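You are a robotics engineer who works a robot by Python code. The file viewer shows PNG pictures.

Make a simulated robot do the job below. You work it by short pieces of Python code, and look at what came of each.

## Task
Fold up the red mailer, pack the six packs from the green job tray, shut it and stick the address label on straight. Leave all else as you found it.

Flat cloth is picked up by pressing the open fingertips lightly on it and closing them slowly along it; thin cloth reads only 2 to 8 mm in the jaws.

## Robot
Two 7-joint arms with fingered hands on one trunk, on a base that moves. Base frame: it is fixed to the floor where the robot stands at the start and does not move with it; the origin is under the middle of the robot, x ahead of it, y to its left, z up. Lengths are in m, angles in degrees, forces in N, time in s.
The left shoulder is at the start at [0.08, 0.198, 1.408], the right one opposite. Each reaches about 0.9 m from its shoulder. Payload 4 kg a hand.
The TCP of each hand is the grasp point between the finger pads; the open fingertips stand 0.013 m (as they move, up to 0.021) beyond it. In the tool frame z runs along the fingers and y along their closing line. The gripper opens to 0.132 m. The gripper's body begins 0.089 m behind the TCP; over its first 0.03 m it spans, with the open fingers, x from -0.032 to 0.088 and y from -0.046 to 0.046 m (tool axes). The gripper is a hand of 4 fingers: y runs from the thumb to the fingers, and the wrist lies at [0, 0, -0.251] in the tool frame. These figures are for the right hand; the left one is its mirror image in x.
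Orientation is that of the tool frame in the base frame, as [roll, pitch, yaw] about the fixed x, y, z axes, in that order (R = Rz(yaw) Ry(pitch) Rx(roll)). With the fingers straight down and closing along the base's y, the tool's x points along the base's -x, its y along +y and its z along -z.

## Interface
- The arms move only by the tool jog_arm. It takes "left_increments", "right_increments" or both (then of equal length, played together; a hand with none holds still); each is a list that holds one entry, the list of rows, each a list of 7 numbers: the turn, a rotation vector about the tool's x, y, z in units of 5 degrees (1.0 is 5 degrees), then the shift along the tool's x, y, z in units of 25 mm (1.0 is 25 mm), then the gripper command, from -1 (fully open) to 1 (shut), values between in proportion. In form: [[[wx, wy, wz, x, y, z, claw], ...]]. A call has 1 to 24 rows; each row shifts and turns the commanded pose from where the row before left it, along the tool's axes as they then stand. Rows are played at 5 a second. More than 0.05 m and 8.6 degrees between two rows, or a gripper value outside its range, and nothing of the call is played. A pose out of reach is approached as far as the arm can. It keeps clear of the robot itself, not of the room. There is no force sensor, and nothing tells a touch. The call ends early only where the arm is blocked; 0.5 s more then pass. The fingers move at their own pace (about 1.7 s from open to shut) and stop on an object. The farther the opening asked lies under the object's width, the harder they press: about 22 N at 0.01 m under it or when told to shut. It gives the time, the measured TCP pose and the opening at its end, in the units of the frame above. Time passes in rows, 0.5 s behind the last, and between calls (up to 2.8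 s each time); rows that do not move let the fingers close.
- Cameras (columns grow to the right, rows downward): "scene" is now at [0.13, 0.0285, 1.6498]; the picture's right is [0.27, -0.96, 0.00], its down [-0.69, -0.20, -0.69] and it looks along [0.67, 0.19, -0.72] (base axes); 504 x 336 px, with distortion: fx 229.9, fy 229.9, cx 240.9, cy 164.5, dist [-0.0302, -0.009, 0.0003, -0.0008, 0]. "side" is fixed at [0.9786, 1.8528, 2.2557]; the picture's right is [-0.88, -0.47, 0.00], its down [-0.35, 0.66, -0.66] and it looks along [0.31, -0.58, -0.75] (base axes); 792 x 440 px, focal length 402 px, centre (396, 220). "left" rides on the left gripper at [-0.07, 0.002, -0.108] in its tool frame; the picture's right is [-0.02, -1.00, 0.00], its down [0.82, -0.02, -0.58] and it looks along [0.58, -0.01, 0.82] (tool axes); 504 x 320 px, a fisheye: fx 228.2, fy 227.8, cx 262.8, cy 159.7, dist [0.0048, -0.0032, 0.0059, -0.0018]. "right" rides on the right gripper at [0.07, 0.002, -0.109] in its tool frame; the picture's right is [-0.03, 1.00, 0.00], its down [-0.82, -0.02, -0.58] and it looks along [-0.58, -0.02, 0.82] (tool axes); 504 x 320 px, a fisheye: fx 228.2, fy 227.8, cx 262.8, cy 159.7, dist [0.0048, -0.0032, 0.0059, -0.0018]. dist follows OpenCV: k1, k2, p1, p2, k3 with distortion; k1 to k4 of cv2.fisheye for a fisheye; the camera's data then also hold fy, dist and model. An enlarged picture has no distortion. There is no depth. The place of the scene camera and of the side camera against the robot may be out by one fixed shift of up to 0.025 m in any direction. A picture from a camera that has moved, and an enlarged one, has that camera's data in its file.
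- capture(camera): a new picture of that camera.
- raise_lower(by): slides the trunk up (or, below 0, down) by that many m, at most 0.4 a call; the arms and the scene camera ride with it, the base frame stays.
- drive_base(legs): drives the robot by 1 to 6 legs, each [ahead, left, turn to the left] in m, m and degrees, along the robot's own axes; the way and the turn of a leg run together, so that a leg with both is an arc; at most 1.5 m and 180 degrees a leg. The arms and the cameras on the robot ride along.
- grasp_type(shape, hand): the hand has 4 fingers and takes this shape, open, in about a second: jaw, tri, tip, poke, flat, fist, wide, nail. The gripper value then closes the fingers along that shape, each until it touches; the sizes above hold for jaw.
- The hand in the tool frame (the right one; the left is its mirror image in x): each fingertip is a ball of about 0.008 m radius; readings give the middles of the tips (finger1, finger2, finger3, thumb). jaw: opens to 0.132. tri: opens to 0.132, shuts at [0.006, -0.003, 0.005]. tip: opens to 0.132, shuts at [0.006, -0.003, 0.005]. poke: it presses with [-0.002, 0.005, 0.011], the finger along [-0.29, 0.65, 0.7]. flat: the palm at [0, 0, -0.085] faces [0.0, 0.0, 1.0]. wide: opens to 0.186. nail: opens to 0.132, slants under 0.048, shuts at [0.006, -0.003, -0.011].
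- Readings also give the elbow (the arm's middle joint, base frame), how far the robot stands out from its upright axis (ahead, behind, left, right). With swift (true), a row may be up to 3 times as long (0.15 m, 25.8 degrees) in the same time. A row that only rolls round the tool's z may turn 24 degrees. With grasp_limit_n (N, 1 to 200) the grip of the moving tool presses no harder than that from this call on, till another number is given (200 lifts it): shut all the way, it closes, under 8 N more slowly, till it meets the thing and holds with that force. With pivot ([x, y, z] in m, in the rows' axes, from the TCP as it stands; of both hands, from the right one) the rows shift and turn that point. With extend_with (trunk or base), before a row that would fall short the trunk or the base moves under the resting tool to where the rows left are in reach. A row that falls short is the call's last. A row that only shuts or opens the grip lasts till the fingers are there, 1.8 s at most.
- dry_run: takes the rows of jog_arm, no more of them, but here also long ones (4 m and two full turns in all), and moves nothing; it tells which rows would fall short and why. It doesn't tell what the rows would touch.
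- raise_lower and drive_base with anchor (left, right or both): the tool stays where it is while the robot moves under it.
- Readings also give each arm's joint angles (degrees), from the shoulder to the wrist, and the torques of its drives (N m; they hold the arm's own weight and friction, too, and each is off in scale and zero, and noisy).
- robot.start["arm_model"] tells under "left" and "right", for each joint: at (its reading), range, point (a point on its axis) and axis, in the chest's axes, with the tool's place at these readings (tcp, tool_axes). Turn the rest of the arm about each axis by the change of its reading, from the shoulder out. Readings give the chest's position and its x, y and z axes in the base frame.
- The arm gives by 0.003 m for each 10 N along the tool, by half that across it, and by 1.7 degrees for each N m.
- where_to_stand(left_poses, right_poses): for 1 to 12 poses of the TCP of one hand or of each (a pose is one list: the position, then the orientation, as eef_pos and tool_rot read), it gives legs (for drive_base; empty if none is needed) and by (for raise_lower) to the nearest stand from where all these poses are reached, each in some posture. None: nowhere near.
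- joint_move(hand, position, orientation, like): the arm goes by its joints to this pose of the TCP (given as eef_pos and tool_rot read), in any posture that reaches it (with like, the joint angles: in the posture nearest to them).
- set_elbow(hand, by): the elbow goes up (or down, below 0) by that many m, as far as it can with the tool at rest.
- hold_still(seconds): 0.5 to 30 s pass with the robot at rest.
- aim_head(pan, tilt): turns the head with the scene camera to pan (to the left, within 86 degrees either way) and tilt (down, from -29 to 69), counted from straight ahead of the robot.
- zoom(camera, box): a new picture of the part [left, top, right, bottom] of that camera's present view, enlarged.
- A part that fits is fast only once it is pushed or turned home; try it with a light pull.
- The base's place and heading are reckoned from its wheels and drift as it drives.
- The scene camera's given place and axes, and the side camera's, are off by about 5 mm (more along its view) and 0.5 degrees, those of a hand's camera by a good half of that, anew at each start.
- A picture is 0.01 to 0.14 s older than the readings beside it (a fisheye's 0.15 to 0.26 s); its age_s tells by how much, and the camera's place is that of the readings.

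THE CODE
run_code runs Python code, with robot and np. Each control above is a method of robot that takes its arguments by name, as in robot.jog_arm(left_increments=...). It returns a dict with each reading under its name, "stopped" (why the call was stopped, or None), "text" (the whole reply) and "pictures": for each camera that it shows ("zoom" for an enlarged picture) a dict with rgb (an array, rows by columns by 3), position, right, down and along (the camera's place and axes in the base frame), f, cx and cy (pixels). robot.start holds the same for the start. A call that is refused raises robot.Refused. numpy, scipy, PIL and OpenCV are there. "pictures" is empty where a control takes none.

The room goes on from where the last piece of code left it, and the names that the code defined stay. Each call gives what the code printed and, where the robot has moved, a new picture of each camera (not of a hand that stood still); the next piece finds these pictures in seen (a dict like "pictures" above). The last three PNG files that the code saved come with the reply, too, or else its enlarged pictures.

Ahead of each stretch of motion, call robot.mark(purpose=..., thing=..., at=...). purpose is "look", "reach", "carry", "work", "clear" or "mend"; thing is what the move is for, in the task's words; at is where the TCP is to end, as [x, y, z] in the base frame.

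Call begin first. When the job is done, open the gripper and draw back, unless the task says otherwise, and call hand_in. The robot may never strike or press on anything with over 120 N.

Request:
begin()

```text
The code runs in /workdir/runs/start0.
time: 0.0
left_eef_pos: [0.4107, 0.3357, 0.9876]
left_tool_rot: [-180.0, 0.0, 180.0]
left_gripper_width: 0.1321
left_shape: jaw
left_fingertips: [[-0.0183, 0.0741, 0.005], [0.0184, 0.0746, 0.0056], [0.0182, -0.074, 0.005], [-0.0187, -0.0733, 0.0059]]
left_joint angles: [22.6, -28.1, 69.5, 70.6, 58.7, -146.2, 126.1]
left_joint torques: [-1.31, 9.53, 10.89, 9.74, 0.0, -0.12, -0.24]
left_elbow: [0.1368, 0.2205, 1.1554]
right_eef_pos: [0.5279, -0.0315, 0.9867]
right_tool_rot: [180.0, -0.2, 180.0]
right_gripper_width: 0.1318
right_shape: jaw
right_fingertips: [[0.0178, 0.0744, 0.0057], [-0.0183, 0.0737, 0.0053], [-0.0178, -0.0735, 0.0043], [0.0178, -0.0742, 0.0053]]
right_joint angles: [-20.3, 33.6, -11.4, 95.9, 105.5, 164.2, 35.8]
right_joint torques: [1.54, 12.35, 10.18, 5.92, -0.2, 0.07, 0.42]
right_elbow: [0.2544, -0.1324, 1.1279]
trunk travel left (down, up): [-0.818, 0.022]
robot x, y, heading: [-0.0008, -0.0002, -0.1]
stands out: [0.59, 0.275, 0.419, 0.284]
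chest position: [0.0038, 0.0016, 1.4089]
chest axes: [[1.0, 0.0, -0.0021], [0.0, 1.0, -0.0008], [0.0021, 0.0008, 1.0]]
head pan, tilt: [15.8, 46.1]
at 0 s; pictures: scene, right, left, side
```

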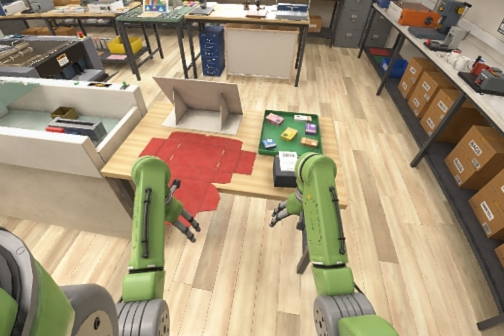

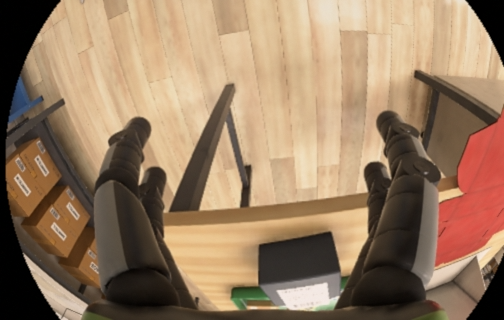

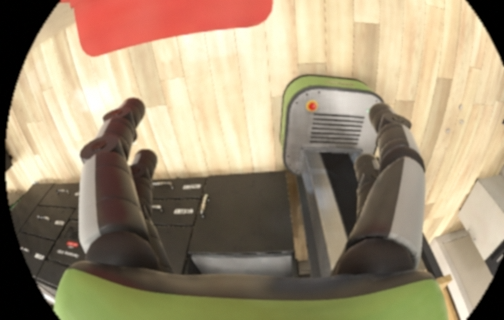

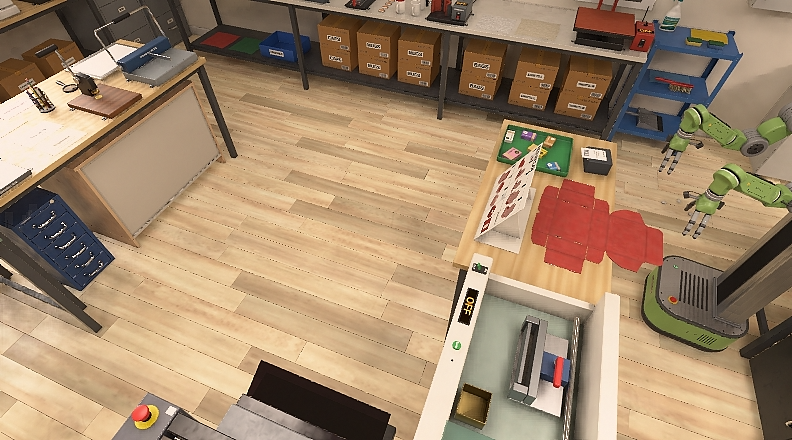

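```python
import numpy as np
from PIL import Image
print(robot.start.keys())
print(robot.start['text'])
for k,v in robot.start['pictures'].items():
    print(k,{a:(b if a!='rgb' else b.shape) for a,b in v.items()})
print(robot.start['arm_model'])
z1=robot.zoom(camera='scene',box=[120,110,270,230])
z2=robot.zoom(camera='side',box=[460,110,680,290])
z3=robot.zoom(camera='scene',box=[245,100,335,200])
```

```text
dict_keys(['stopped', 'text', 'time', 'left_eef_pos', 'left_tool_rot', 'left_gripper_width', 'left_shape', 'left_fingertips', 'left_joint angles', 'left_joint torques', 'left_elbow', 'right_eef_pos', 'right_tool_rot', 'right_gripper_width', 'right_shape', 'right_fingertips', 'right_joint angles', 'right_joint torques', 'right_elbow', 'trunk travel left (down, up)', 'robot x, y, heading', 'stands out', 'chest position', 'chest axes', 'head pan, tilt', 'pictures', 'arm_model'])
time: 0.0
left_eef_pos: [0.4107, 0.3357, 0.9876]
left_tool_rot: [-180.0, 0.0, 180.0]
left_gripper_width: 0.1321
left_shape: jaw
left_fingertips: [[-0.0183, 0.0741, 0.005], [0.0184, 0.0746, 0.0056], [0.0182, -0.074, 0.005], [-0.0187, -0.0733, 0.0059]]
left_joint angles: [22.6, -28.1, 69.5, 70.6, 58.7, -146.2, 126.1]
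left_joint torques: [-1.31, 9.53, 10.89, 9.74, 0.0, -0.12, -0.24]
left_elbow: [0.1368, 0.2205, 1.1554]
right_eef_pos: [0.5279, -0.0315, 0.9867]
right_tool_rot: [180.0, -0.2, 180.0]
right_gripper_width: 0.1318
right_shape: jaw
right_fingertips: [[0.0178, 0.0744, 0.0057], [-0.0183, 0.0737, 0.0053], [-0.0178, -0.0735, 0.0043], [0.0178, -0.0742, 0.0053]]
right_joint angles: [-20.3, 33.6, -11.4, 95.9, 105.5, 164.2, 35.8]
right_joint torques: [1.54, 12.35, 10.18, 5.92, -0.2, 0.07, 0.42]
right_elbow: [0.2544, -0.1324, 1.1279]
trunk travel left (down, up): [-0.818, 0.022]
robot x, y, heading: [-0.0008, -0.0002, -0.1]
stands out: [0.59, 0.275, 0.419, 0.284]
chest position: [0.0038, 0.0016, 1.4089]
chest axes: [[1.0, 0.0, -0.0021], [0.0, 1.0, -0.0008], [0.0021, 0.0008, 1.0]]
head pan, tilt: [15.8, 46.1]
scene {'position': array([0.13  , 0.0285, 1.6498]), 'right': array([ 2.715e-01, -9.624e-01,  2.000e-04]), 'down': array([-0.6948, -0.1961, -0.6919]), 'along': array([ 0.666 ,  0.1878, -0.722 ]), 'f': 229.9, 'cx': 240.9, 'cy': 164.5, 'fy': 229.9, 'dist': array([-0.0302, -0.009 ,  0.0003, -0.0008,  0.    ]), 'model': 'radial', 'age_s': 0.024, 'rgb': (336, 504, 3)}
right {'position': array([ 0.4593, -0.0311,  1.0946]), 'right': array([ 2.540e-02,  9.997e-01, -3.000e-04]), 'down': array([ 0.817 , -0.0207,  0.5763]), 'along': array([ 0.5761, -0.0149, -0.8172]), 'f': 228.2, 'cx': 262.8, 'cy': 159.7, 'fy': 227.8, 'dist': array([ 0.0048, -0.0032,  0.0059, -0.0018]), 'model': 'fisheye', 'age_s': 0.183, 'rgb': (320, 504, 3)}
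left {'position': array([0.4799, 0.3377, 1.0948]), 'right': array([ 2.490e-02, -9.997e-01,  1.000e-04]), 'down': array([-0.8149, -0.0202,  0.5793]), 'along': array([-0.5791, -0.0145, -0.8151]), 'f': 228.2, 'cx': 262.8, 'cy': 159.7, 'fy': 227.8, 'dist': array([ 0.0048, -0.0032,  0.0059, -0.0018]), 'model': 'fisheye', 'age_s': 0.172, 'rgb': (320, 504, 3)}
side {'position': array([0.9786, 1.8528, 2.2557]), 'right': array([-0.8833, -0.4688,  0.    ]), 'down': array([-0.3527,  0.6647, -0.6586]), 'along': array([ 0.3087, -0.5818, -0.7525]), 'f': 402.4, 'cx': 396.0, 'cy': 220.0, 'age_s': 0.026, 'rgb': (440, 792, 3)}
{'left': {'at': [22.64, -28.1, 69.5, 70.63, 58.74, -146.24, 126.08], 'range': [[-107.0, 107.0], [-66.0, 124.0], [-26.0, 95.0], [2.0, 147.0], [-164.0, 164.0], [-164.0, 164.0], [-172.0, 172.0]], 'point': [[0.0768, 0.1964, 0.1005], [0.077, 0.1964, 0.0005], [0.0043, 0.1661, -0.1479], [0.132, 0.2193, -0.2497], [0.228, 0.2594, -0.2462], [0.4053, 0.3333, -0.168], [0.4056, 0.3335, -0.238]], 'axis': [[-0.0021, -0.0008, 1.0], [0.3849, -0.923, 0.0001], [0.3849, -0.923, 0.0001], [0.3849, -0.923, 0.0001], [-0.8548, -0.3565, -0.3773], [-0.5123, -0.7005, 0.4969], [-0.0039, -0.0019, 1.0]], 'slides': [False, False, False, False, False, False, False], 'tcp': [0.4063, 0.3338, -0.4193], 'tool_axes': [[-1.0, 0.0006, -0.0039], [0.0005, 1.0, 0.0019], [0.0039, 0.0019, -1.0]]}, 'right': {'at': [-20.29, 33.61, -11.36, 95.94, 105.47, 164.21, 35.78], 'range': [[-107.0, 107.0], [-66.0, 124.0], [-26.0, 95.0], [2.0, 147.0], [-164.0, 164.0], [-164.0, 164.0], [-172.0, 172.0]], 'point': [[0.0768, -0.1987, 0.1002], [0.077, -0.1986, 0.0002], [0.1645, -0.1663, -0.1395], [0.2557, -0.1325, -0.2811], [0.3523, -0.0968, -0.2665], [0.5236, -0.0335, -0.168], [0.5239, -0.0334, -0.238]], 'axis': [[0.0021, 0.0008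, -1.0], [0.3468, -0.9379, 0.0], [0.3468, -0.9379, 0.0], [0.3468, -0.9379, 0.0], [0.8256, 0.3053, 0.4745], [0.7042, 0.5067, -0.4973], [0.0034, 0.0009, -1.0]], 'slides': [False, False, False, False, False, False, False], 'tcp': [0.5245, -0.0332, -0.4194], 'tool_axes': [[-1.0, 0.0, -0.0034], [0.0, 1.0, 0.0009], [0.0034, 0.0009, -1.0]]}}
at 0 s; pictures: 002_zoom.png, 003_zoom.png, 004_zoom.png
```

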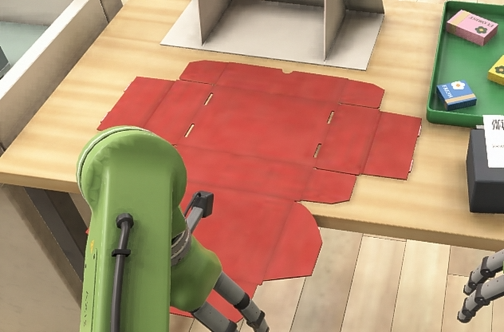

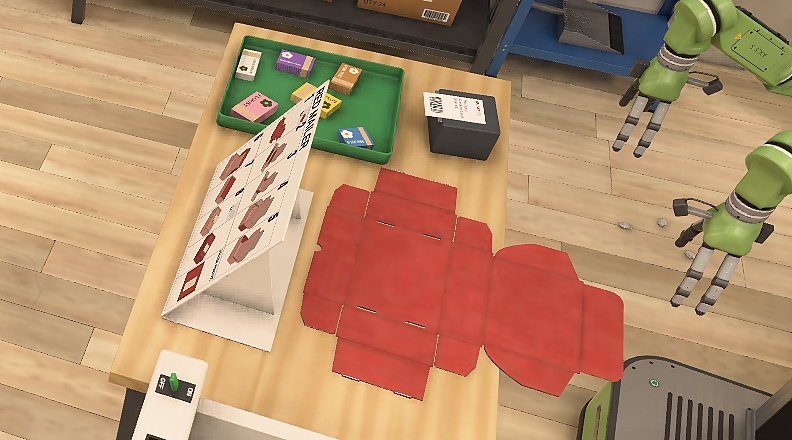

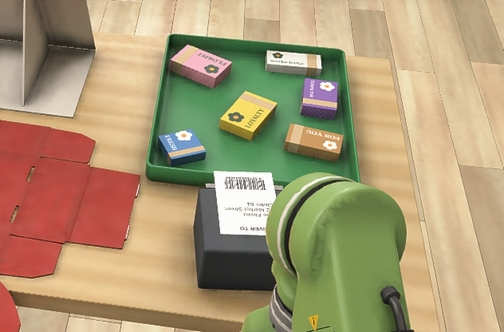

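```python
z4=robot.zoom(camera='side',box=[470,135,560,255])
z5=robot.zoom(camera='side',box=[525,170,675,285])
z6=robot.zoom(camera='side',box=[490,120,625,185])
for z in (z4,z5,z6):
    print({a:(b if a!='rgb' else b.shape) for a,b in z['pictures']['zoom'].items()})
```

```text
{'position': array([0.9786, 1.8528, 2.2557]), 'right': array([-0.8833, -0.4688,  0.    ]), 'down': array([-0.3527,  0.6647, -0.6586]), 'along': array([ 0.3087, -0.5818, -0.7525]), 'f': 1475.5, 'cx': -40.3, 'cy': 311.7, 'age_s': 0.026, 'rgb': (440, 792, 3)}
{'position': array([0.9786, 1.8528, 2.2557]), 'right': array([-0.8833, -0.4688,  0.    ]), 'down': array([-0.3527,  0.6647, -0.6586]), 'along': array([ 0.3087, -0.5818, -0.7525]), 'f': 1539.7, 'cx': -384.5, 'cy': 191.3, 'age_s': 0.026, 'rgb': (440, 792, 3)}
{'position': array([0.9786, 1.8528, 2.2557]), 'right': array([-0.8833, -0.4688,  0.    ]), 'down': array([-0.3527,  0.6647, -0.6586]), 'along': array([ 0.3087, -0.5818, -0.7525]), 'f': 2360.9, 'cx': -551.5, 'cy': 616.0, 'age_s': 0.026, 'rgb': (440, 792, 3)}
at 0 s; pictures: 005_zoom.png, 006_zoom.png, 007_zoom.png
```

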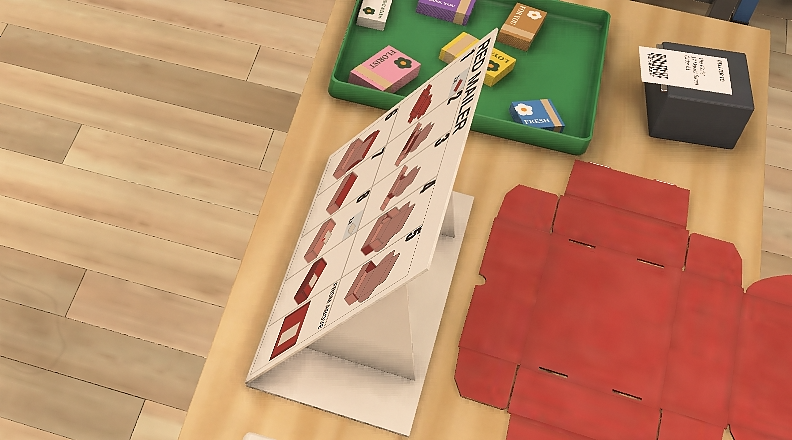

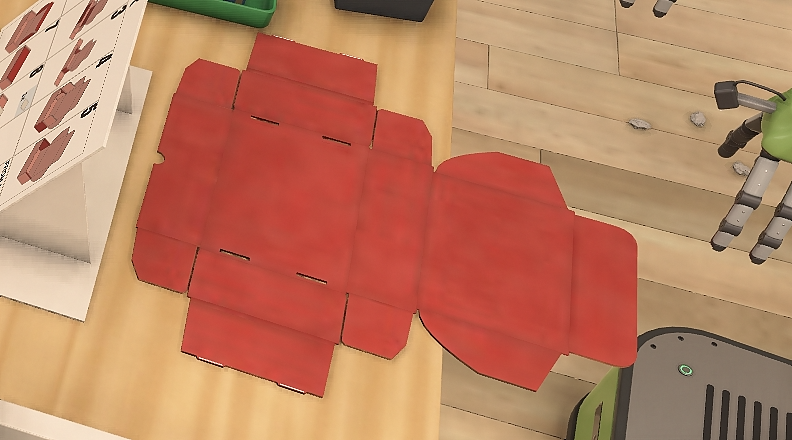

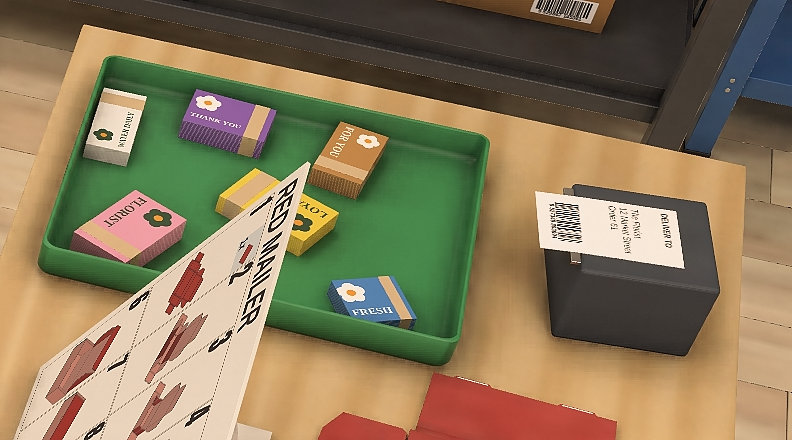

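```python
import cv2
def pic(z): return z['pictures']['zoom']
def ray(p,u,v):
    u=np.asarray(u,float);v=np.asarray(v,float)
    fy=p.get('fy',p['f'])
    x=(u-p['cx'])/p['f'];y=(v-p['cy'])/fy
    m=p.get('model')
    if m=='radial':
        K=np.array([[p['f'],0,p['cx']],[0,fy,p['cy']],[0,0,1]])
        q=cv2.undistortPoints(np.array([[[u,v]]],float),K,np.array(p['dist']))[0,0];x,y=q
    elif m=='fisheye':
        K=np.array([[p['f'],0,p['cx']],[0,fy,p['cy']],[0,0,1]])
        q=cv2.fisheye.undistortPoints(np.array([[[u,v]]],float),K,np.array(p['dist']))[0,0];x,y=q
    d=np.array(p['along'])+x*np.array(p['right'])+y*np.array(p['down'])
    return np.array(p['position']),d/np.linalg.norm(d)
def proj(p,P):
    P=np.atleast_2d(np.asarray(P,float))-np.array(p['position'])
    X=P@np.array(p['right']);Y=P@np.array(p['down']);Z=P@np.array(p['along'])
    fy=p.get('fy',p['f']);m=p.get('model')
    if m=='fisheye':
        r=np.hypot(X,Y)+1e-12;th=np.arctan2(r,Z);k=p['dist']
        td=th*(1+k[0]*th**2+k[1]*th**4+k[2]*th**6+k[3]*th**8)
        x=X/r*td;y=Y/r*td
    else:
        x=X/Z;y=Y/Z
        if m=='radial':
            k1,k2,p1,p2,k3=p['dist'];r2=x*x+y*y;s=1+k1*r2+k2*r2**2+k3*r2**3
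            x,y=x*s+2*p1*x*y+p2*(r2+2*x*x),y*s+p1*(r2+2*y*y)+2*p2*x*y
    return np.stack([p['f']*x+p['cx'],fy*y+p['cy']],-1)
def onz(p,u,v,z):
    o,d=ray(p,u,v);return o+d*(z-o[2])/d[2]
def tri(*obs):
    A=np.zeros((3,3));b=np.zeros(3);R=[]
    for p,u,v in obs:
        o,d=ray(p,u,v);M=np.eye(3)-np.outer(d,d);A+=M;b+=M@o;R.append((o,M))
    X=np.linalg.solve(A,b)
    return X,[float(np.linalg.norm(M@(X-o))) for o,M in R]
p4=pic(z4)
cs=np.array([[497,29],[429,268],[247,384],[328,158]],float)
# to the side's pixel
def toside(p,c): return (c-[p['cx'],p['cy']])/p['f']*402.4+[396,220]
cside=toside(p4,cs);print(cside)
W,H=1500,900
Hm=cv2.getPerspectiveTransform(np.float32([[0,0],[W,0],[W,H],[0,H]]),np.float32(cside))
out=np.zeros((H,W,3),np.uint8)
gx,gy=np.meshgrid(np.arange(W),np.arange(H))
S=cv2.perspectiveTransform(np.stack([gx,gy],-1).astype(np.float32),Hm)
for y0 in (140,180,215):
    p=pic(robot.zoom(camera='side',box=[470,y0,550,y0+44]))
    U=(S-[396,220])/402.4*p['f']+[p['cx'],p['cy']]
    ok=(U[...,0]>1)&(U[...,0]<790)&(U[...,1]>1)&(U[...,1]<438)
    w=cv2.remap(p['rgb'],U[...,0].astype(np.float32),U[...,1].astype(np.float32),cv2.INTER_CUBIC)
    out[ok]=w[ok]
Image.fromarray(out).save('card.png')
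```

```text
[[542.5330532  142.90174178]
 [523.98801762 208.08208743]
 [474.35277533 239.71773636]
 [496.44318536 178.08276516]]
at 0 s; pictures: card.png
```

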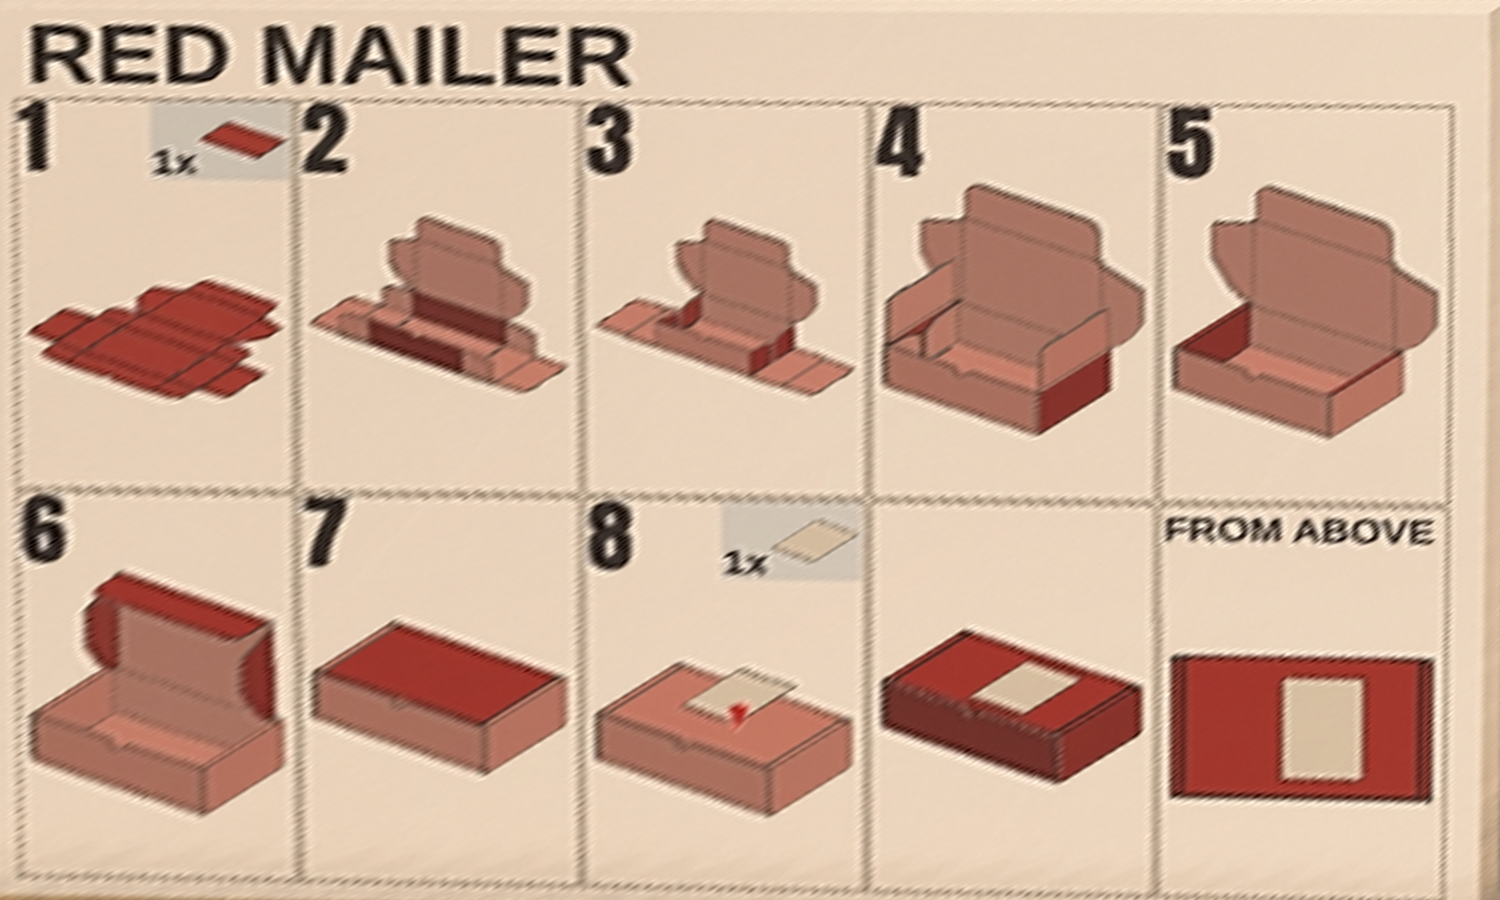

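```python
from PIL import ImageDraw
from scipy.spatial.transform import Rotation as Rot
def Rm(rpy): return Rot.from_euler('xyz',rpy,degrees=True).as_matrix()
def tips(r,h):
    R=Rm(r[h+'_tool_rot']);return np.array(r[h+'_eef_pos'])+np.array(r[h+'_fingertips'])@R.T
def draw(p,P=None,name='o.png',s=2,col=(0,255,255),lines=None,grid=0):
    im=Image.fromarray(p['rgb']);im=im.resize((int(im.width*s),int(im.height*s)),Image.LANCZOS);d=ImageDraw.Draw(im)
    if P is not None:
        for i,(u,v) in enumerate(proj(p,P)):
            u=(u+.5)*s-.5;v=(v+.5)*s-.5
            d.ellipse([u-2,v-2,u+2,v+2],outline=col);d.text((u+4,v-4),str(i),fill=col)
    if lines is not None:
        for L in lines:
            L=np.array(L,float);LL=np.concatenate([np.linspace(L[i],L[i+1],8) for i in range(len(L)-1)])
            q=(proj(p,LL)+.5)*s-.5
            d.line([tuple(a) for a in q],fill=col,width=1)
    im.save(name);return im
r0=robot.start
T=np.vstack([tips(r0,'left'),tips(r0,'right')])
pa=pic(robot.zoom(camera='scene',box=[150,170,310,250]));draw(pa,T,'a.png',3)
pb=pic(robot.zoom(camera='side',box=[640,120,760,250]));draw(pb,T,'b.png',2)
print(pa['rgb'].shape,pa['f'],pa['cx'],pa['cy'],pb['f'],pb['cx'],pb['cy'])
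```

```text
(332, 504, 3) 717.9 286.3 22.5 1362.0 -548.3 338.5
at 0 s; pictures: a.png, b.png
```

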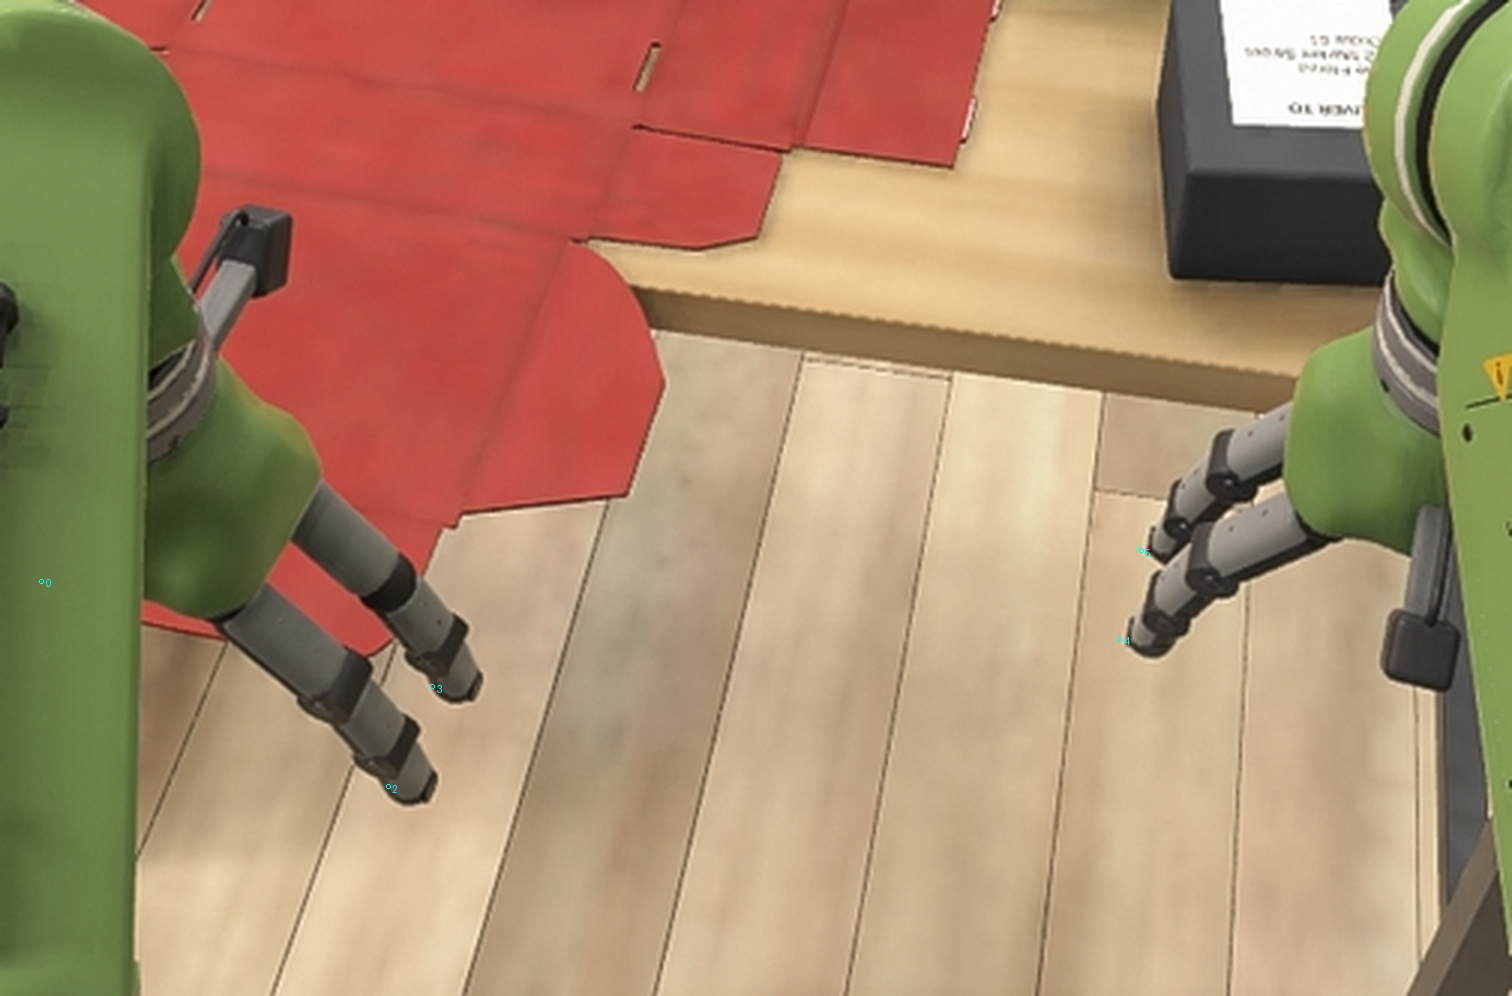

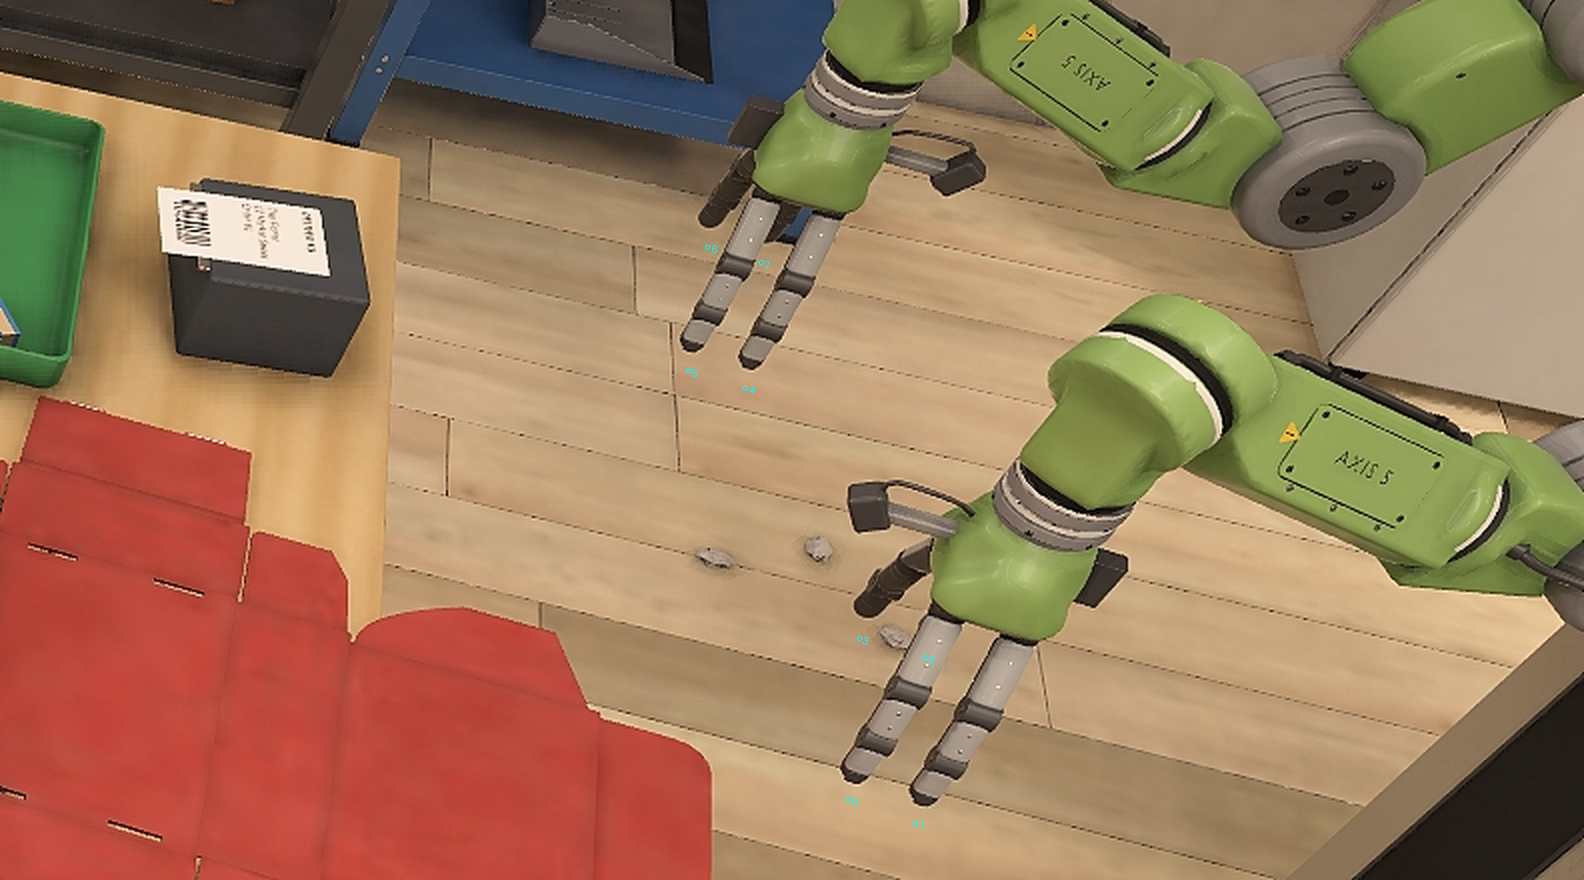

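```python
ps1=pic(robot.zoom(camera='scene',box=[140,120,210,175]))
ps2=pic(robot.zoom(camera='scene',box=[190,125,265,190]))
pd1=pic(robot.zoom(camera='side',box=[525,175,625,280]))
draw(ps1,None,'a.png',3);draw(ps2,None,'b.png',3);draw(pd1,None,'c.png',2)
```

```text
at 0 s; pictures: a.png, b.png, c.png
```

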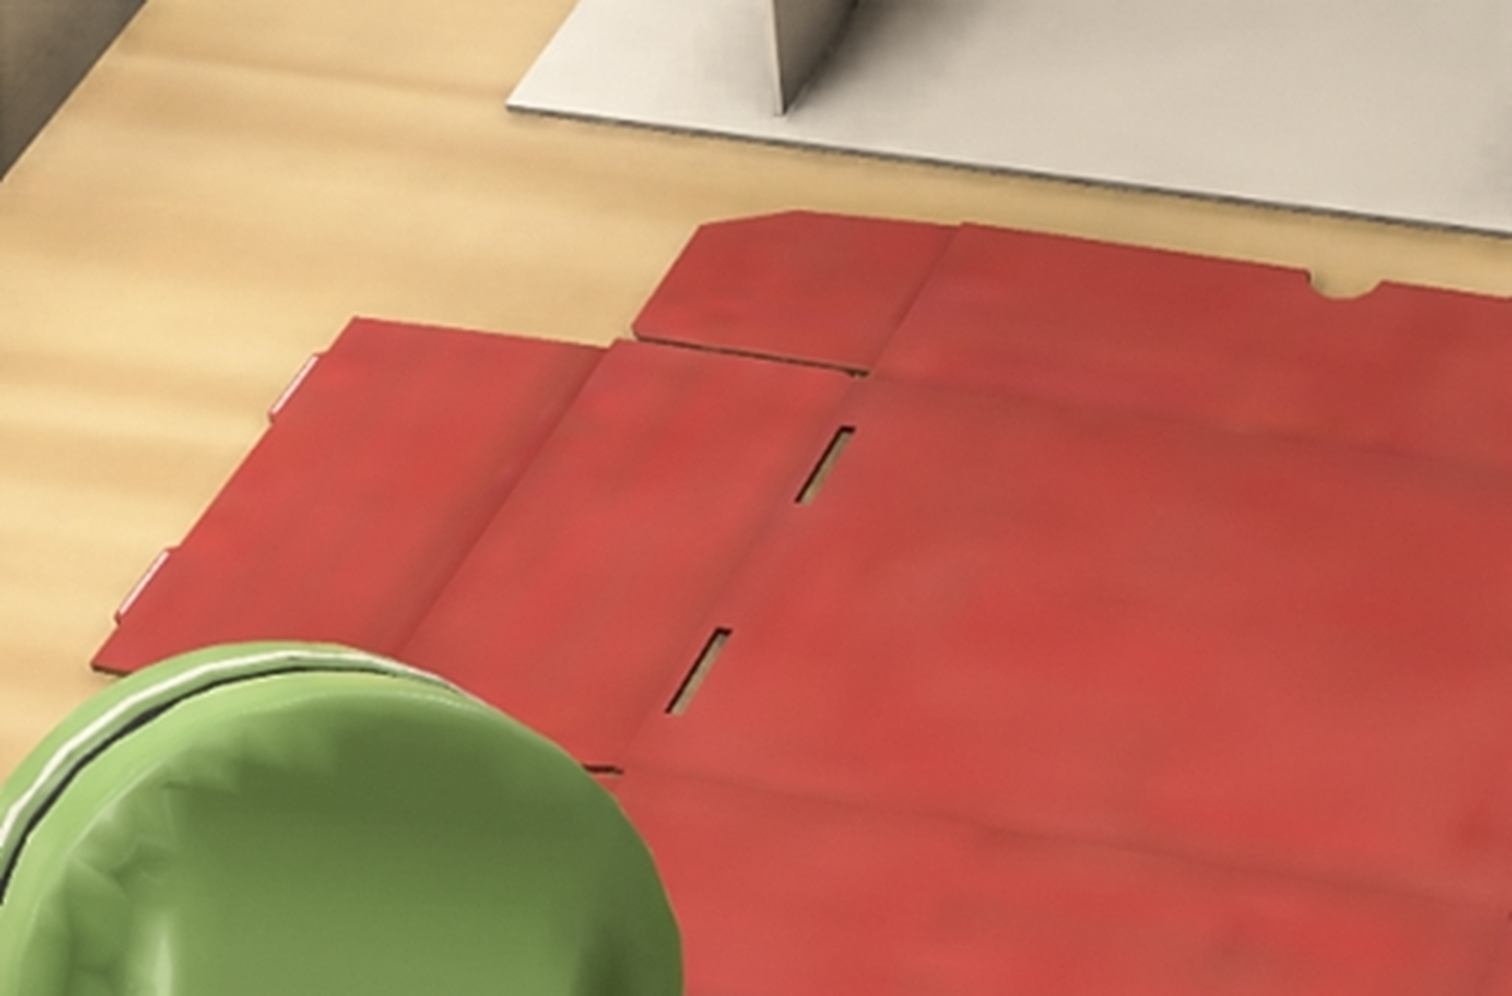

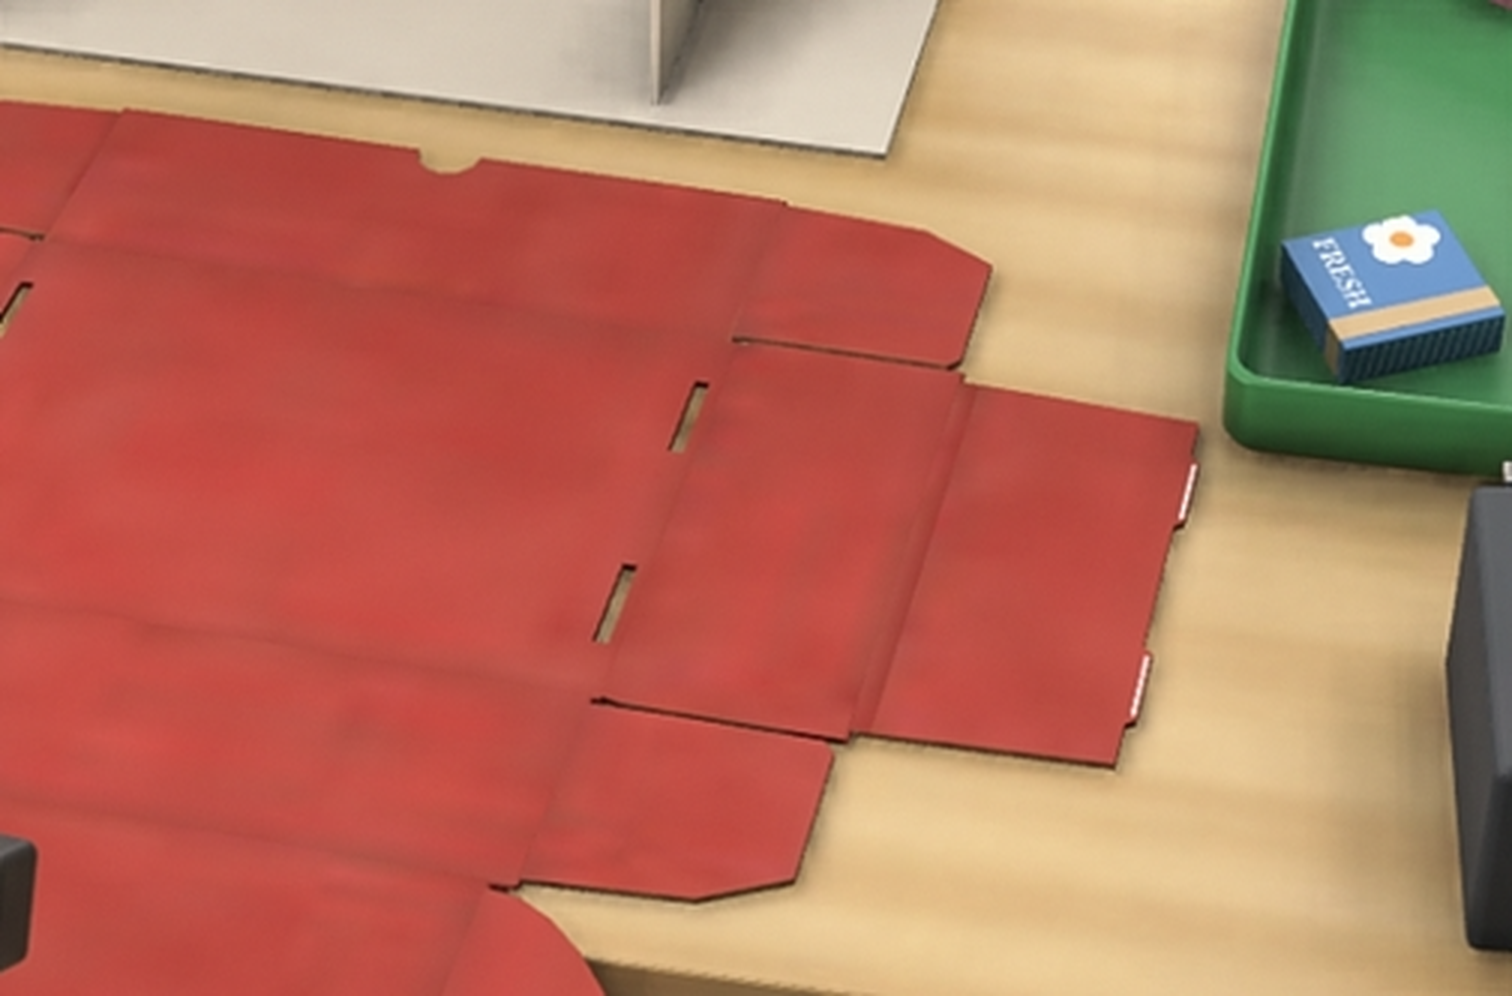

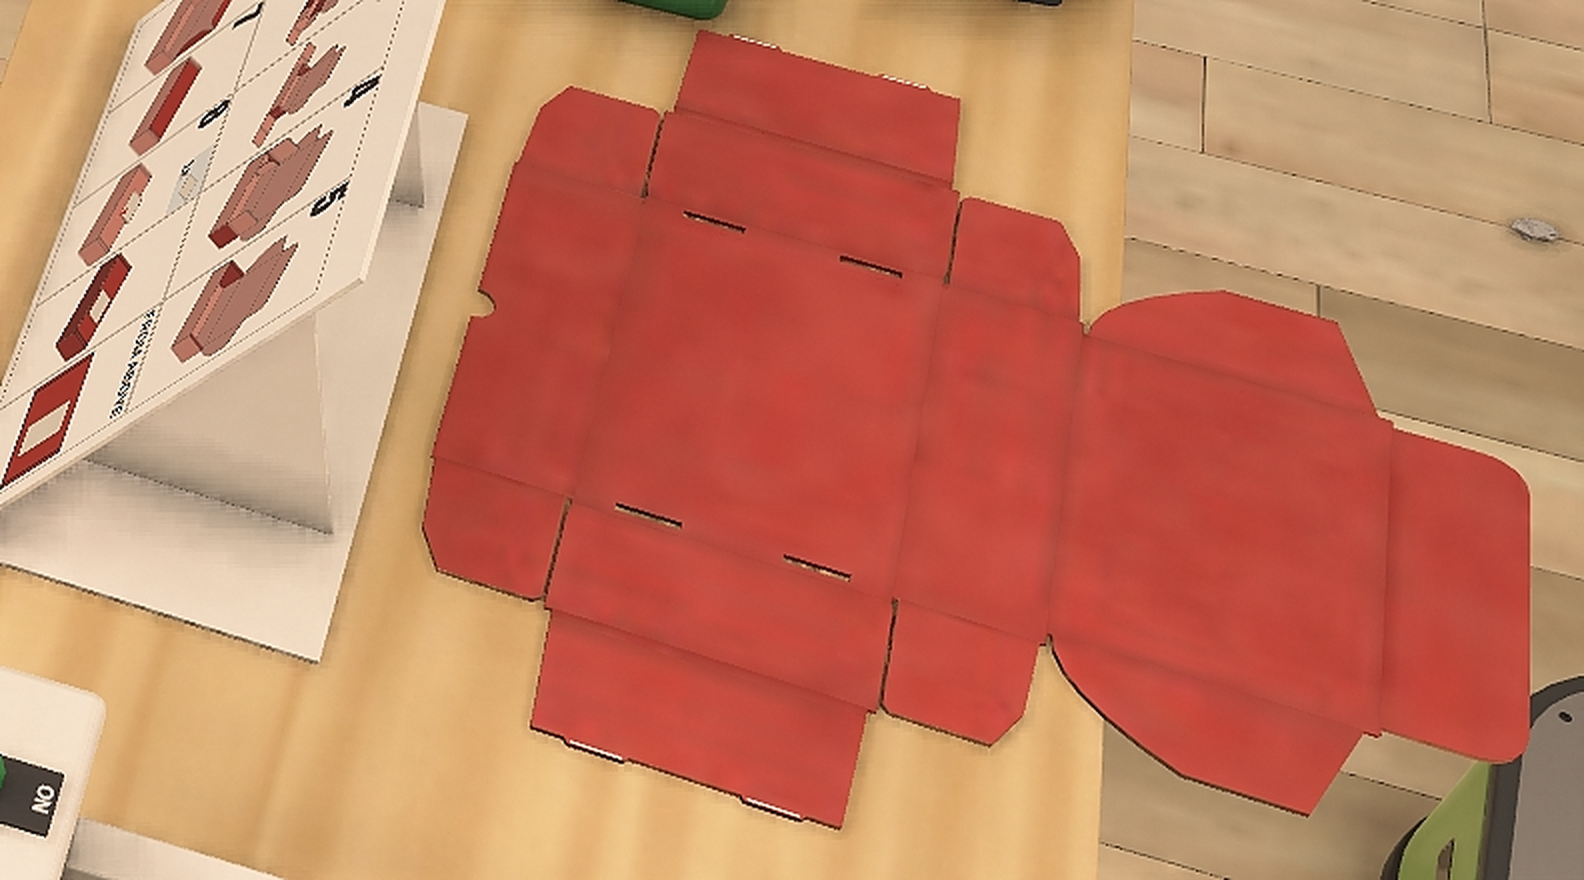

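```python
from scipy.optimize import least_squares
def px(p,s,u,v): return (p,(u+.5)/s-.5,(v+.5)/s-.5)
A=lambda u,v:('s',)+px(ps1,3,u,v);B=lambda u,v:('s',)+px(ps2,3,u,v);C=lambda u,v:('d',)+px(pd1,2,u,v)
PA=lambda u,v:('s',)+px(pa,3,u,v);PB=lambda u,v:('d',)+px(pb,2,u,v)
F={'LI_far':[A(355,317),C(532,727)],'LI_near':[A(91,664),C(840,826)],'LFE_c':[A(700,226),C(437,570)],'LFE_t':[A(797,210),C(423,525)],
'FW_l':[A(963,222),B(125,108),C(431,457)],'N_l':[A(1309,270),B(419,149),C(471,317)],'N_r':[A(1383,281),B(481,158),C(479,291)],
'FW_r':[B(787,202),C(515,162)],'RFE_t':[B(926,231),C(542,107)],'RFE_c':[B(992,266),C(570,87)],'RI_far':[B(1198,423),C(699,30)],'RI_near':[B(1116,764),C(960,99)],
'RBE_c':[B(795,878),C(1060,221)],'RBE_t':[B(697,898),C(1080,260)],'card_l':[A(506,105),C(319,660)],'card_r':[B(886,154),C(467,114)],
'RD1':[PA(664,383),C(1224,291)],'RD2':[PA(627,494),C(1338,322)],'RD3':[PA(456,526),C(1392,422)]}
known=[(T[2],PA(414,783)),(T[3],PA(459,682)),(T[4],PA(1149,637)),(T[5],PA(1166,540)),
(T[0],PB(856,769)),(T[1],PB(926,792)),(T[3],PB(869,603)),(T[4],PB(752,357)),(T[5],PB(694,340)),(T[6],PB(711,216))]
def adj(p,dp,dr):
    q=dict(p);R=Rot.from_rotvec(dr).as_matrix();q['position']=np.array(p['position'])+dp
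    for k in('right','down','along'):q[k]=R@np.array(p[k])
    return q
names=list(F)
X0=np.array([tri(*[o[1:] for o in F[n]])[0] for n in names])
def res(x):
    sh=x[:3];cam={'s':(sh+x[3:6],x[6:9]),'d':(sh+x[9:12],x[12:15])};X=x[16:].reshape(-1,3)
    r=[sh/0.015,x[3:6]/0.004,x[6:9]/np.radians(0.35),x[9:12]/0.004,x[12:15]/np.radians(0.35)]
    for P,(c,p,u,v) in known: r.append((proj(adj(p,*cam[c]),P)[0]-[u,v])/1.2)
    for n,P in zip(names,X):
        for c,p,u,v in F[n]: r.append((proj(adj(p,*cam[c]),P)[0]-[u,v])/0.7)
        if n in('N_l','N_r','FW_l','FW_r','card_l','card_r','LI_far','LI_near','RI_far','RI_near'): r.append([(P[2]-x[15])/0.002])
    return np.concatenate(r)
s=least_squares(res,np.r_[np.zeros(15),0.76,X0.ravel()])
x=s.x;np.set_printoptions(precision=4,suppress=True,linewidth=150)
print(x[:3],x[3:6],np.degrees(x[6:9]),x[9:12],np.degrees(x[12:15]),x[15],s.cost)
cov=np.linalg.inv(s.jac.T@s.jac);sd=np.sqrt(np.diag(cov))
for n,P,e in zip(names,x[16:].reshape(-1,3),sd[16:].reshape(-1,3)):print(n,P,e)
CAM={'s':(x[:3]+x[3:6],x[6:9]),'d':(x[:3]+x[9:12],x[12:15])}
FP=dict(zip(names,x[16:].reshape(-1,3)))
pr=robot.start['pictures']['right'];pl=robot.start['pictures']['left']
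zr=pic(robot.zoom(camera='right',box=[330,80,504,300]));draw(zr,np.array(list(FP.values())),'a.png',3)
```

```text
[-0.0012  0.0071 -0.0056] [-0.0014  0.0022  0.0011] [-0.0913 -0.0538  0.0956] [ 0.0013 -0.0017 -0.0015] [ 0.2425 -0.1769 -0.2708] 0.8837440684190202 10.197121907583494
LI_far [0.8911 0.7292 0.8845] [0.0016 0.0018 0.0023]
LI_near [0.7454 0.7198 0.8849] [0.0014 0.0016 0.002 ]
LFE_c [0.9579 0.6544 0.8838] [0.0016 0.0018 0.0023]
LFE_t [0.972  0.6297 0.8846] [0.0016 0.0018 0.0023]
FW_l [0.9811 0.5809 0.8835] [0.0016 0.0017 0.0023]
N_l [0.988  0.474  0.8838] [0.0015 0.0016 0.0022]
N_r [0.9895 0.4519 0.8834] [0.0015 0.0016 0.0021]
FW_r [0.9968 0.3443 0.8831] [0.0015 0.0016 0.0021]
RFE_t [0.9942 0.2945 0.8842] [0.0015 0.0016 0.0021]
RFE_c [0.9841 0.269  0.883 ] [0.0015 0.0016 0.0021]
RI_far [0.9287 0.186  0.8832] [0.0014 0.0015 0.0019]
RI_near [0.7825 0.176  0.8833] [0.0011 0.0012 0.0015]
RBE_c [0.7161 0.2518 0.884 ] [0.001  0.001  0.0014]
RBE_t [0.7019 0.2761 0.8833] [0.0009 0.001  0.0013]
card_l [0.9946 0.7385 0.8844] [0.0018 0.0019 0.0025]
card_r [1.0308 0.3193 0.8834] [0.0016 0.0017 0.0022]
RD1 [0.628  0.2656 0.8835] [0.0009 0.0011 0.0013]
RD2 [0.5706 0.2617 0.884 ] [0.0008 0.001  0.0012]
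RD3 [0.5373 0.3237 0.8834] [0.0008 0.001  0.0012]
at 0 s; pictures: a.png
```

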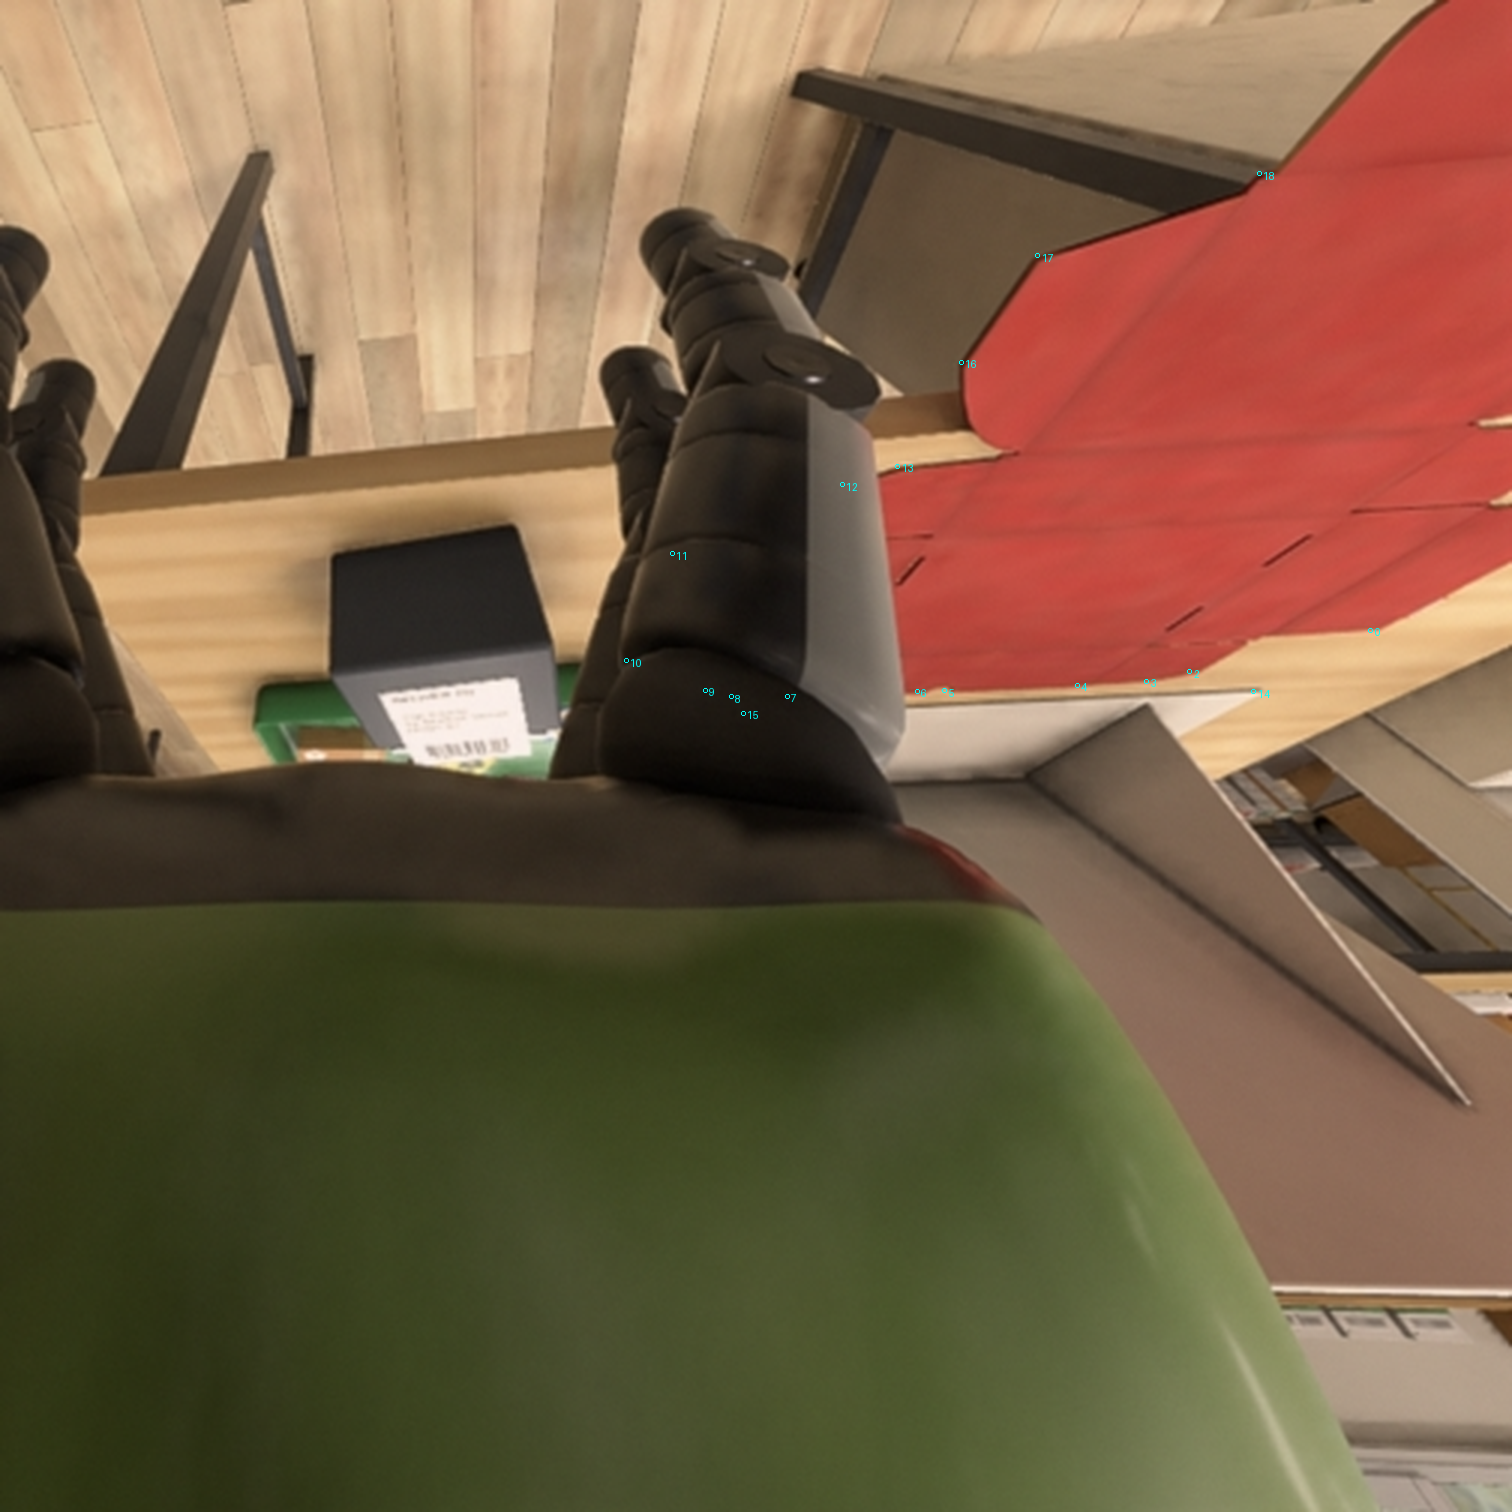

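```python
def cs_(p): return adj(p,*CAM['s'])
def cd_(p): return adj(p,*CAM['d'])
def topview(ps,O,ang,xr,yr,z,res=0.0005,name='t.png',grid=0.02):
    # picture: up = +u (ahead), left = +v
    ca,sa=np.cos(ang),np.sin(ang)
    us=np.arange(xr[1],xr[0],-res);vs=np.arange(yr[1],yr[0],-res)
    U,V=np.meshgrid(us,vs,indexing='ij')
    P=np.stack([O[0]+U*ca-V*sa,O[1]+U*sa+V*ca,np.full_like(U,z)],-1).reshape(-1,3)
    out=np.zeros(U.shape+(3,),np.uint8)
    for p in ps:
        q=proj(p,P).reshape(U.shape+(2,)).astype(np.float32);h,w=p['rgb'].shape[:2]
        ok=(q[...,0]>0)&(q[...,0]<w-1)&(q[...,1]>0)&(q[...,1]<h-1)
        im=cv2.remap(p['rgb'],q[...,0],q[...,1],cv2.INTER_CUBIC);out[ok]=im[ok]
    im=Image.fromarray(out);d=ImageDraw.Draw(im)
    if grid:
        for u in np.arange(np.ceil(xr[0]/grid)*grid,xr[1],grid):
            d.text((2,(xr[1]-u)/res-5),'%.0f'%(u*1000),fill=(0,255,255))
            for v in np.arange(np.ceil(yr[0]/grid)*grid,yr[1],grid):
                a,b=(yr[1]-v)/res,(xr[1]-u)/res
                d.line([a-2,b,a+2,b],fill=(0,255,255));d.line([a,b-2,a,b+2],fill=(0,255,255))
        for v in np.arange(np.ceil(yr[0]/grid)*grid,yr[1],grid):
            d.text(((yr[1]-v)/res-8,2),'%.0f'%(v*1000),fill=(0,255,255))
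    im.save(name);return im
O=np.mean([FP[k] for k in('LI_far','LI_near','RI_far','RI_near')],0)
dv=FP['LI_far']+FP['LI_near']-FP['RI_far']-FP['RI_near'];ang=np.arctan2(dv[1],dv[0])-np.pi/2
print(O,np.degrees(ang))
pd2=pic(robot.zoom(camera='side',box=[590,190,680,285]))
topview([cd_(pd2),cd_(pd1)],O,ang,(-0.39,0.19),(-0.3,0.3),0.8837,name='a.png')
pd3=pic(robot.zoom(camera='side',box=[440,110,680,310]))
topview([cd_(pd3)],[0,0],0,(0.4,1.3),(-0.3,1.05),0.881,res=0.001,name='b.png',grid=0.05)
```

```text
[0.8369 0.4528 0.884 ] 3.9317693520727675
at 0 s; pictures: a.png, b.png
```

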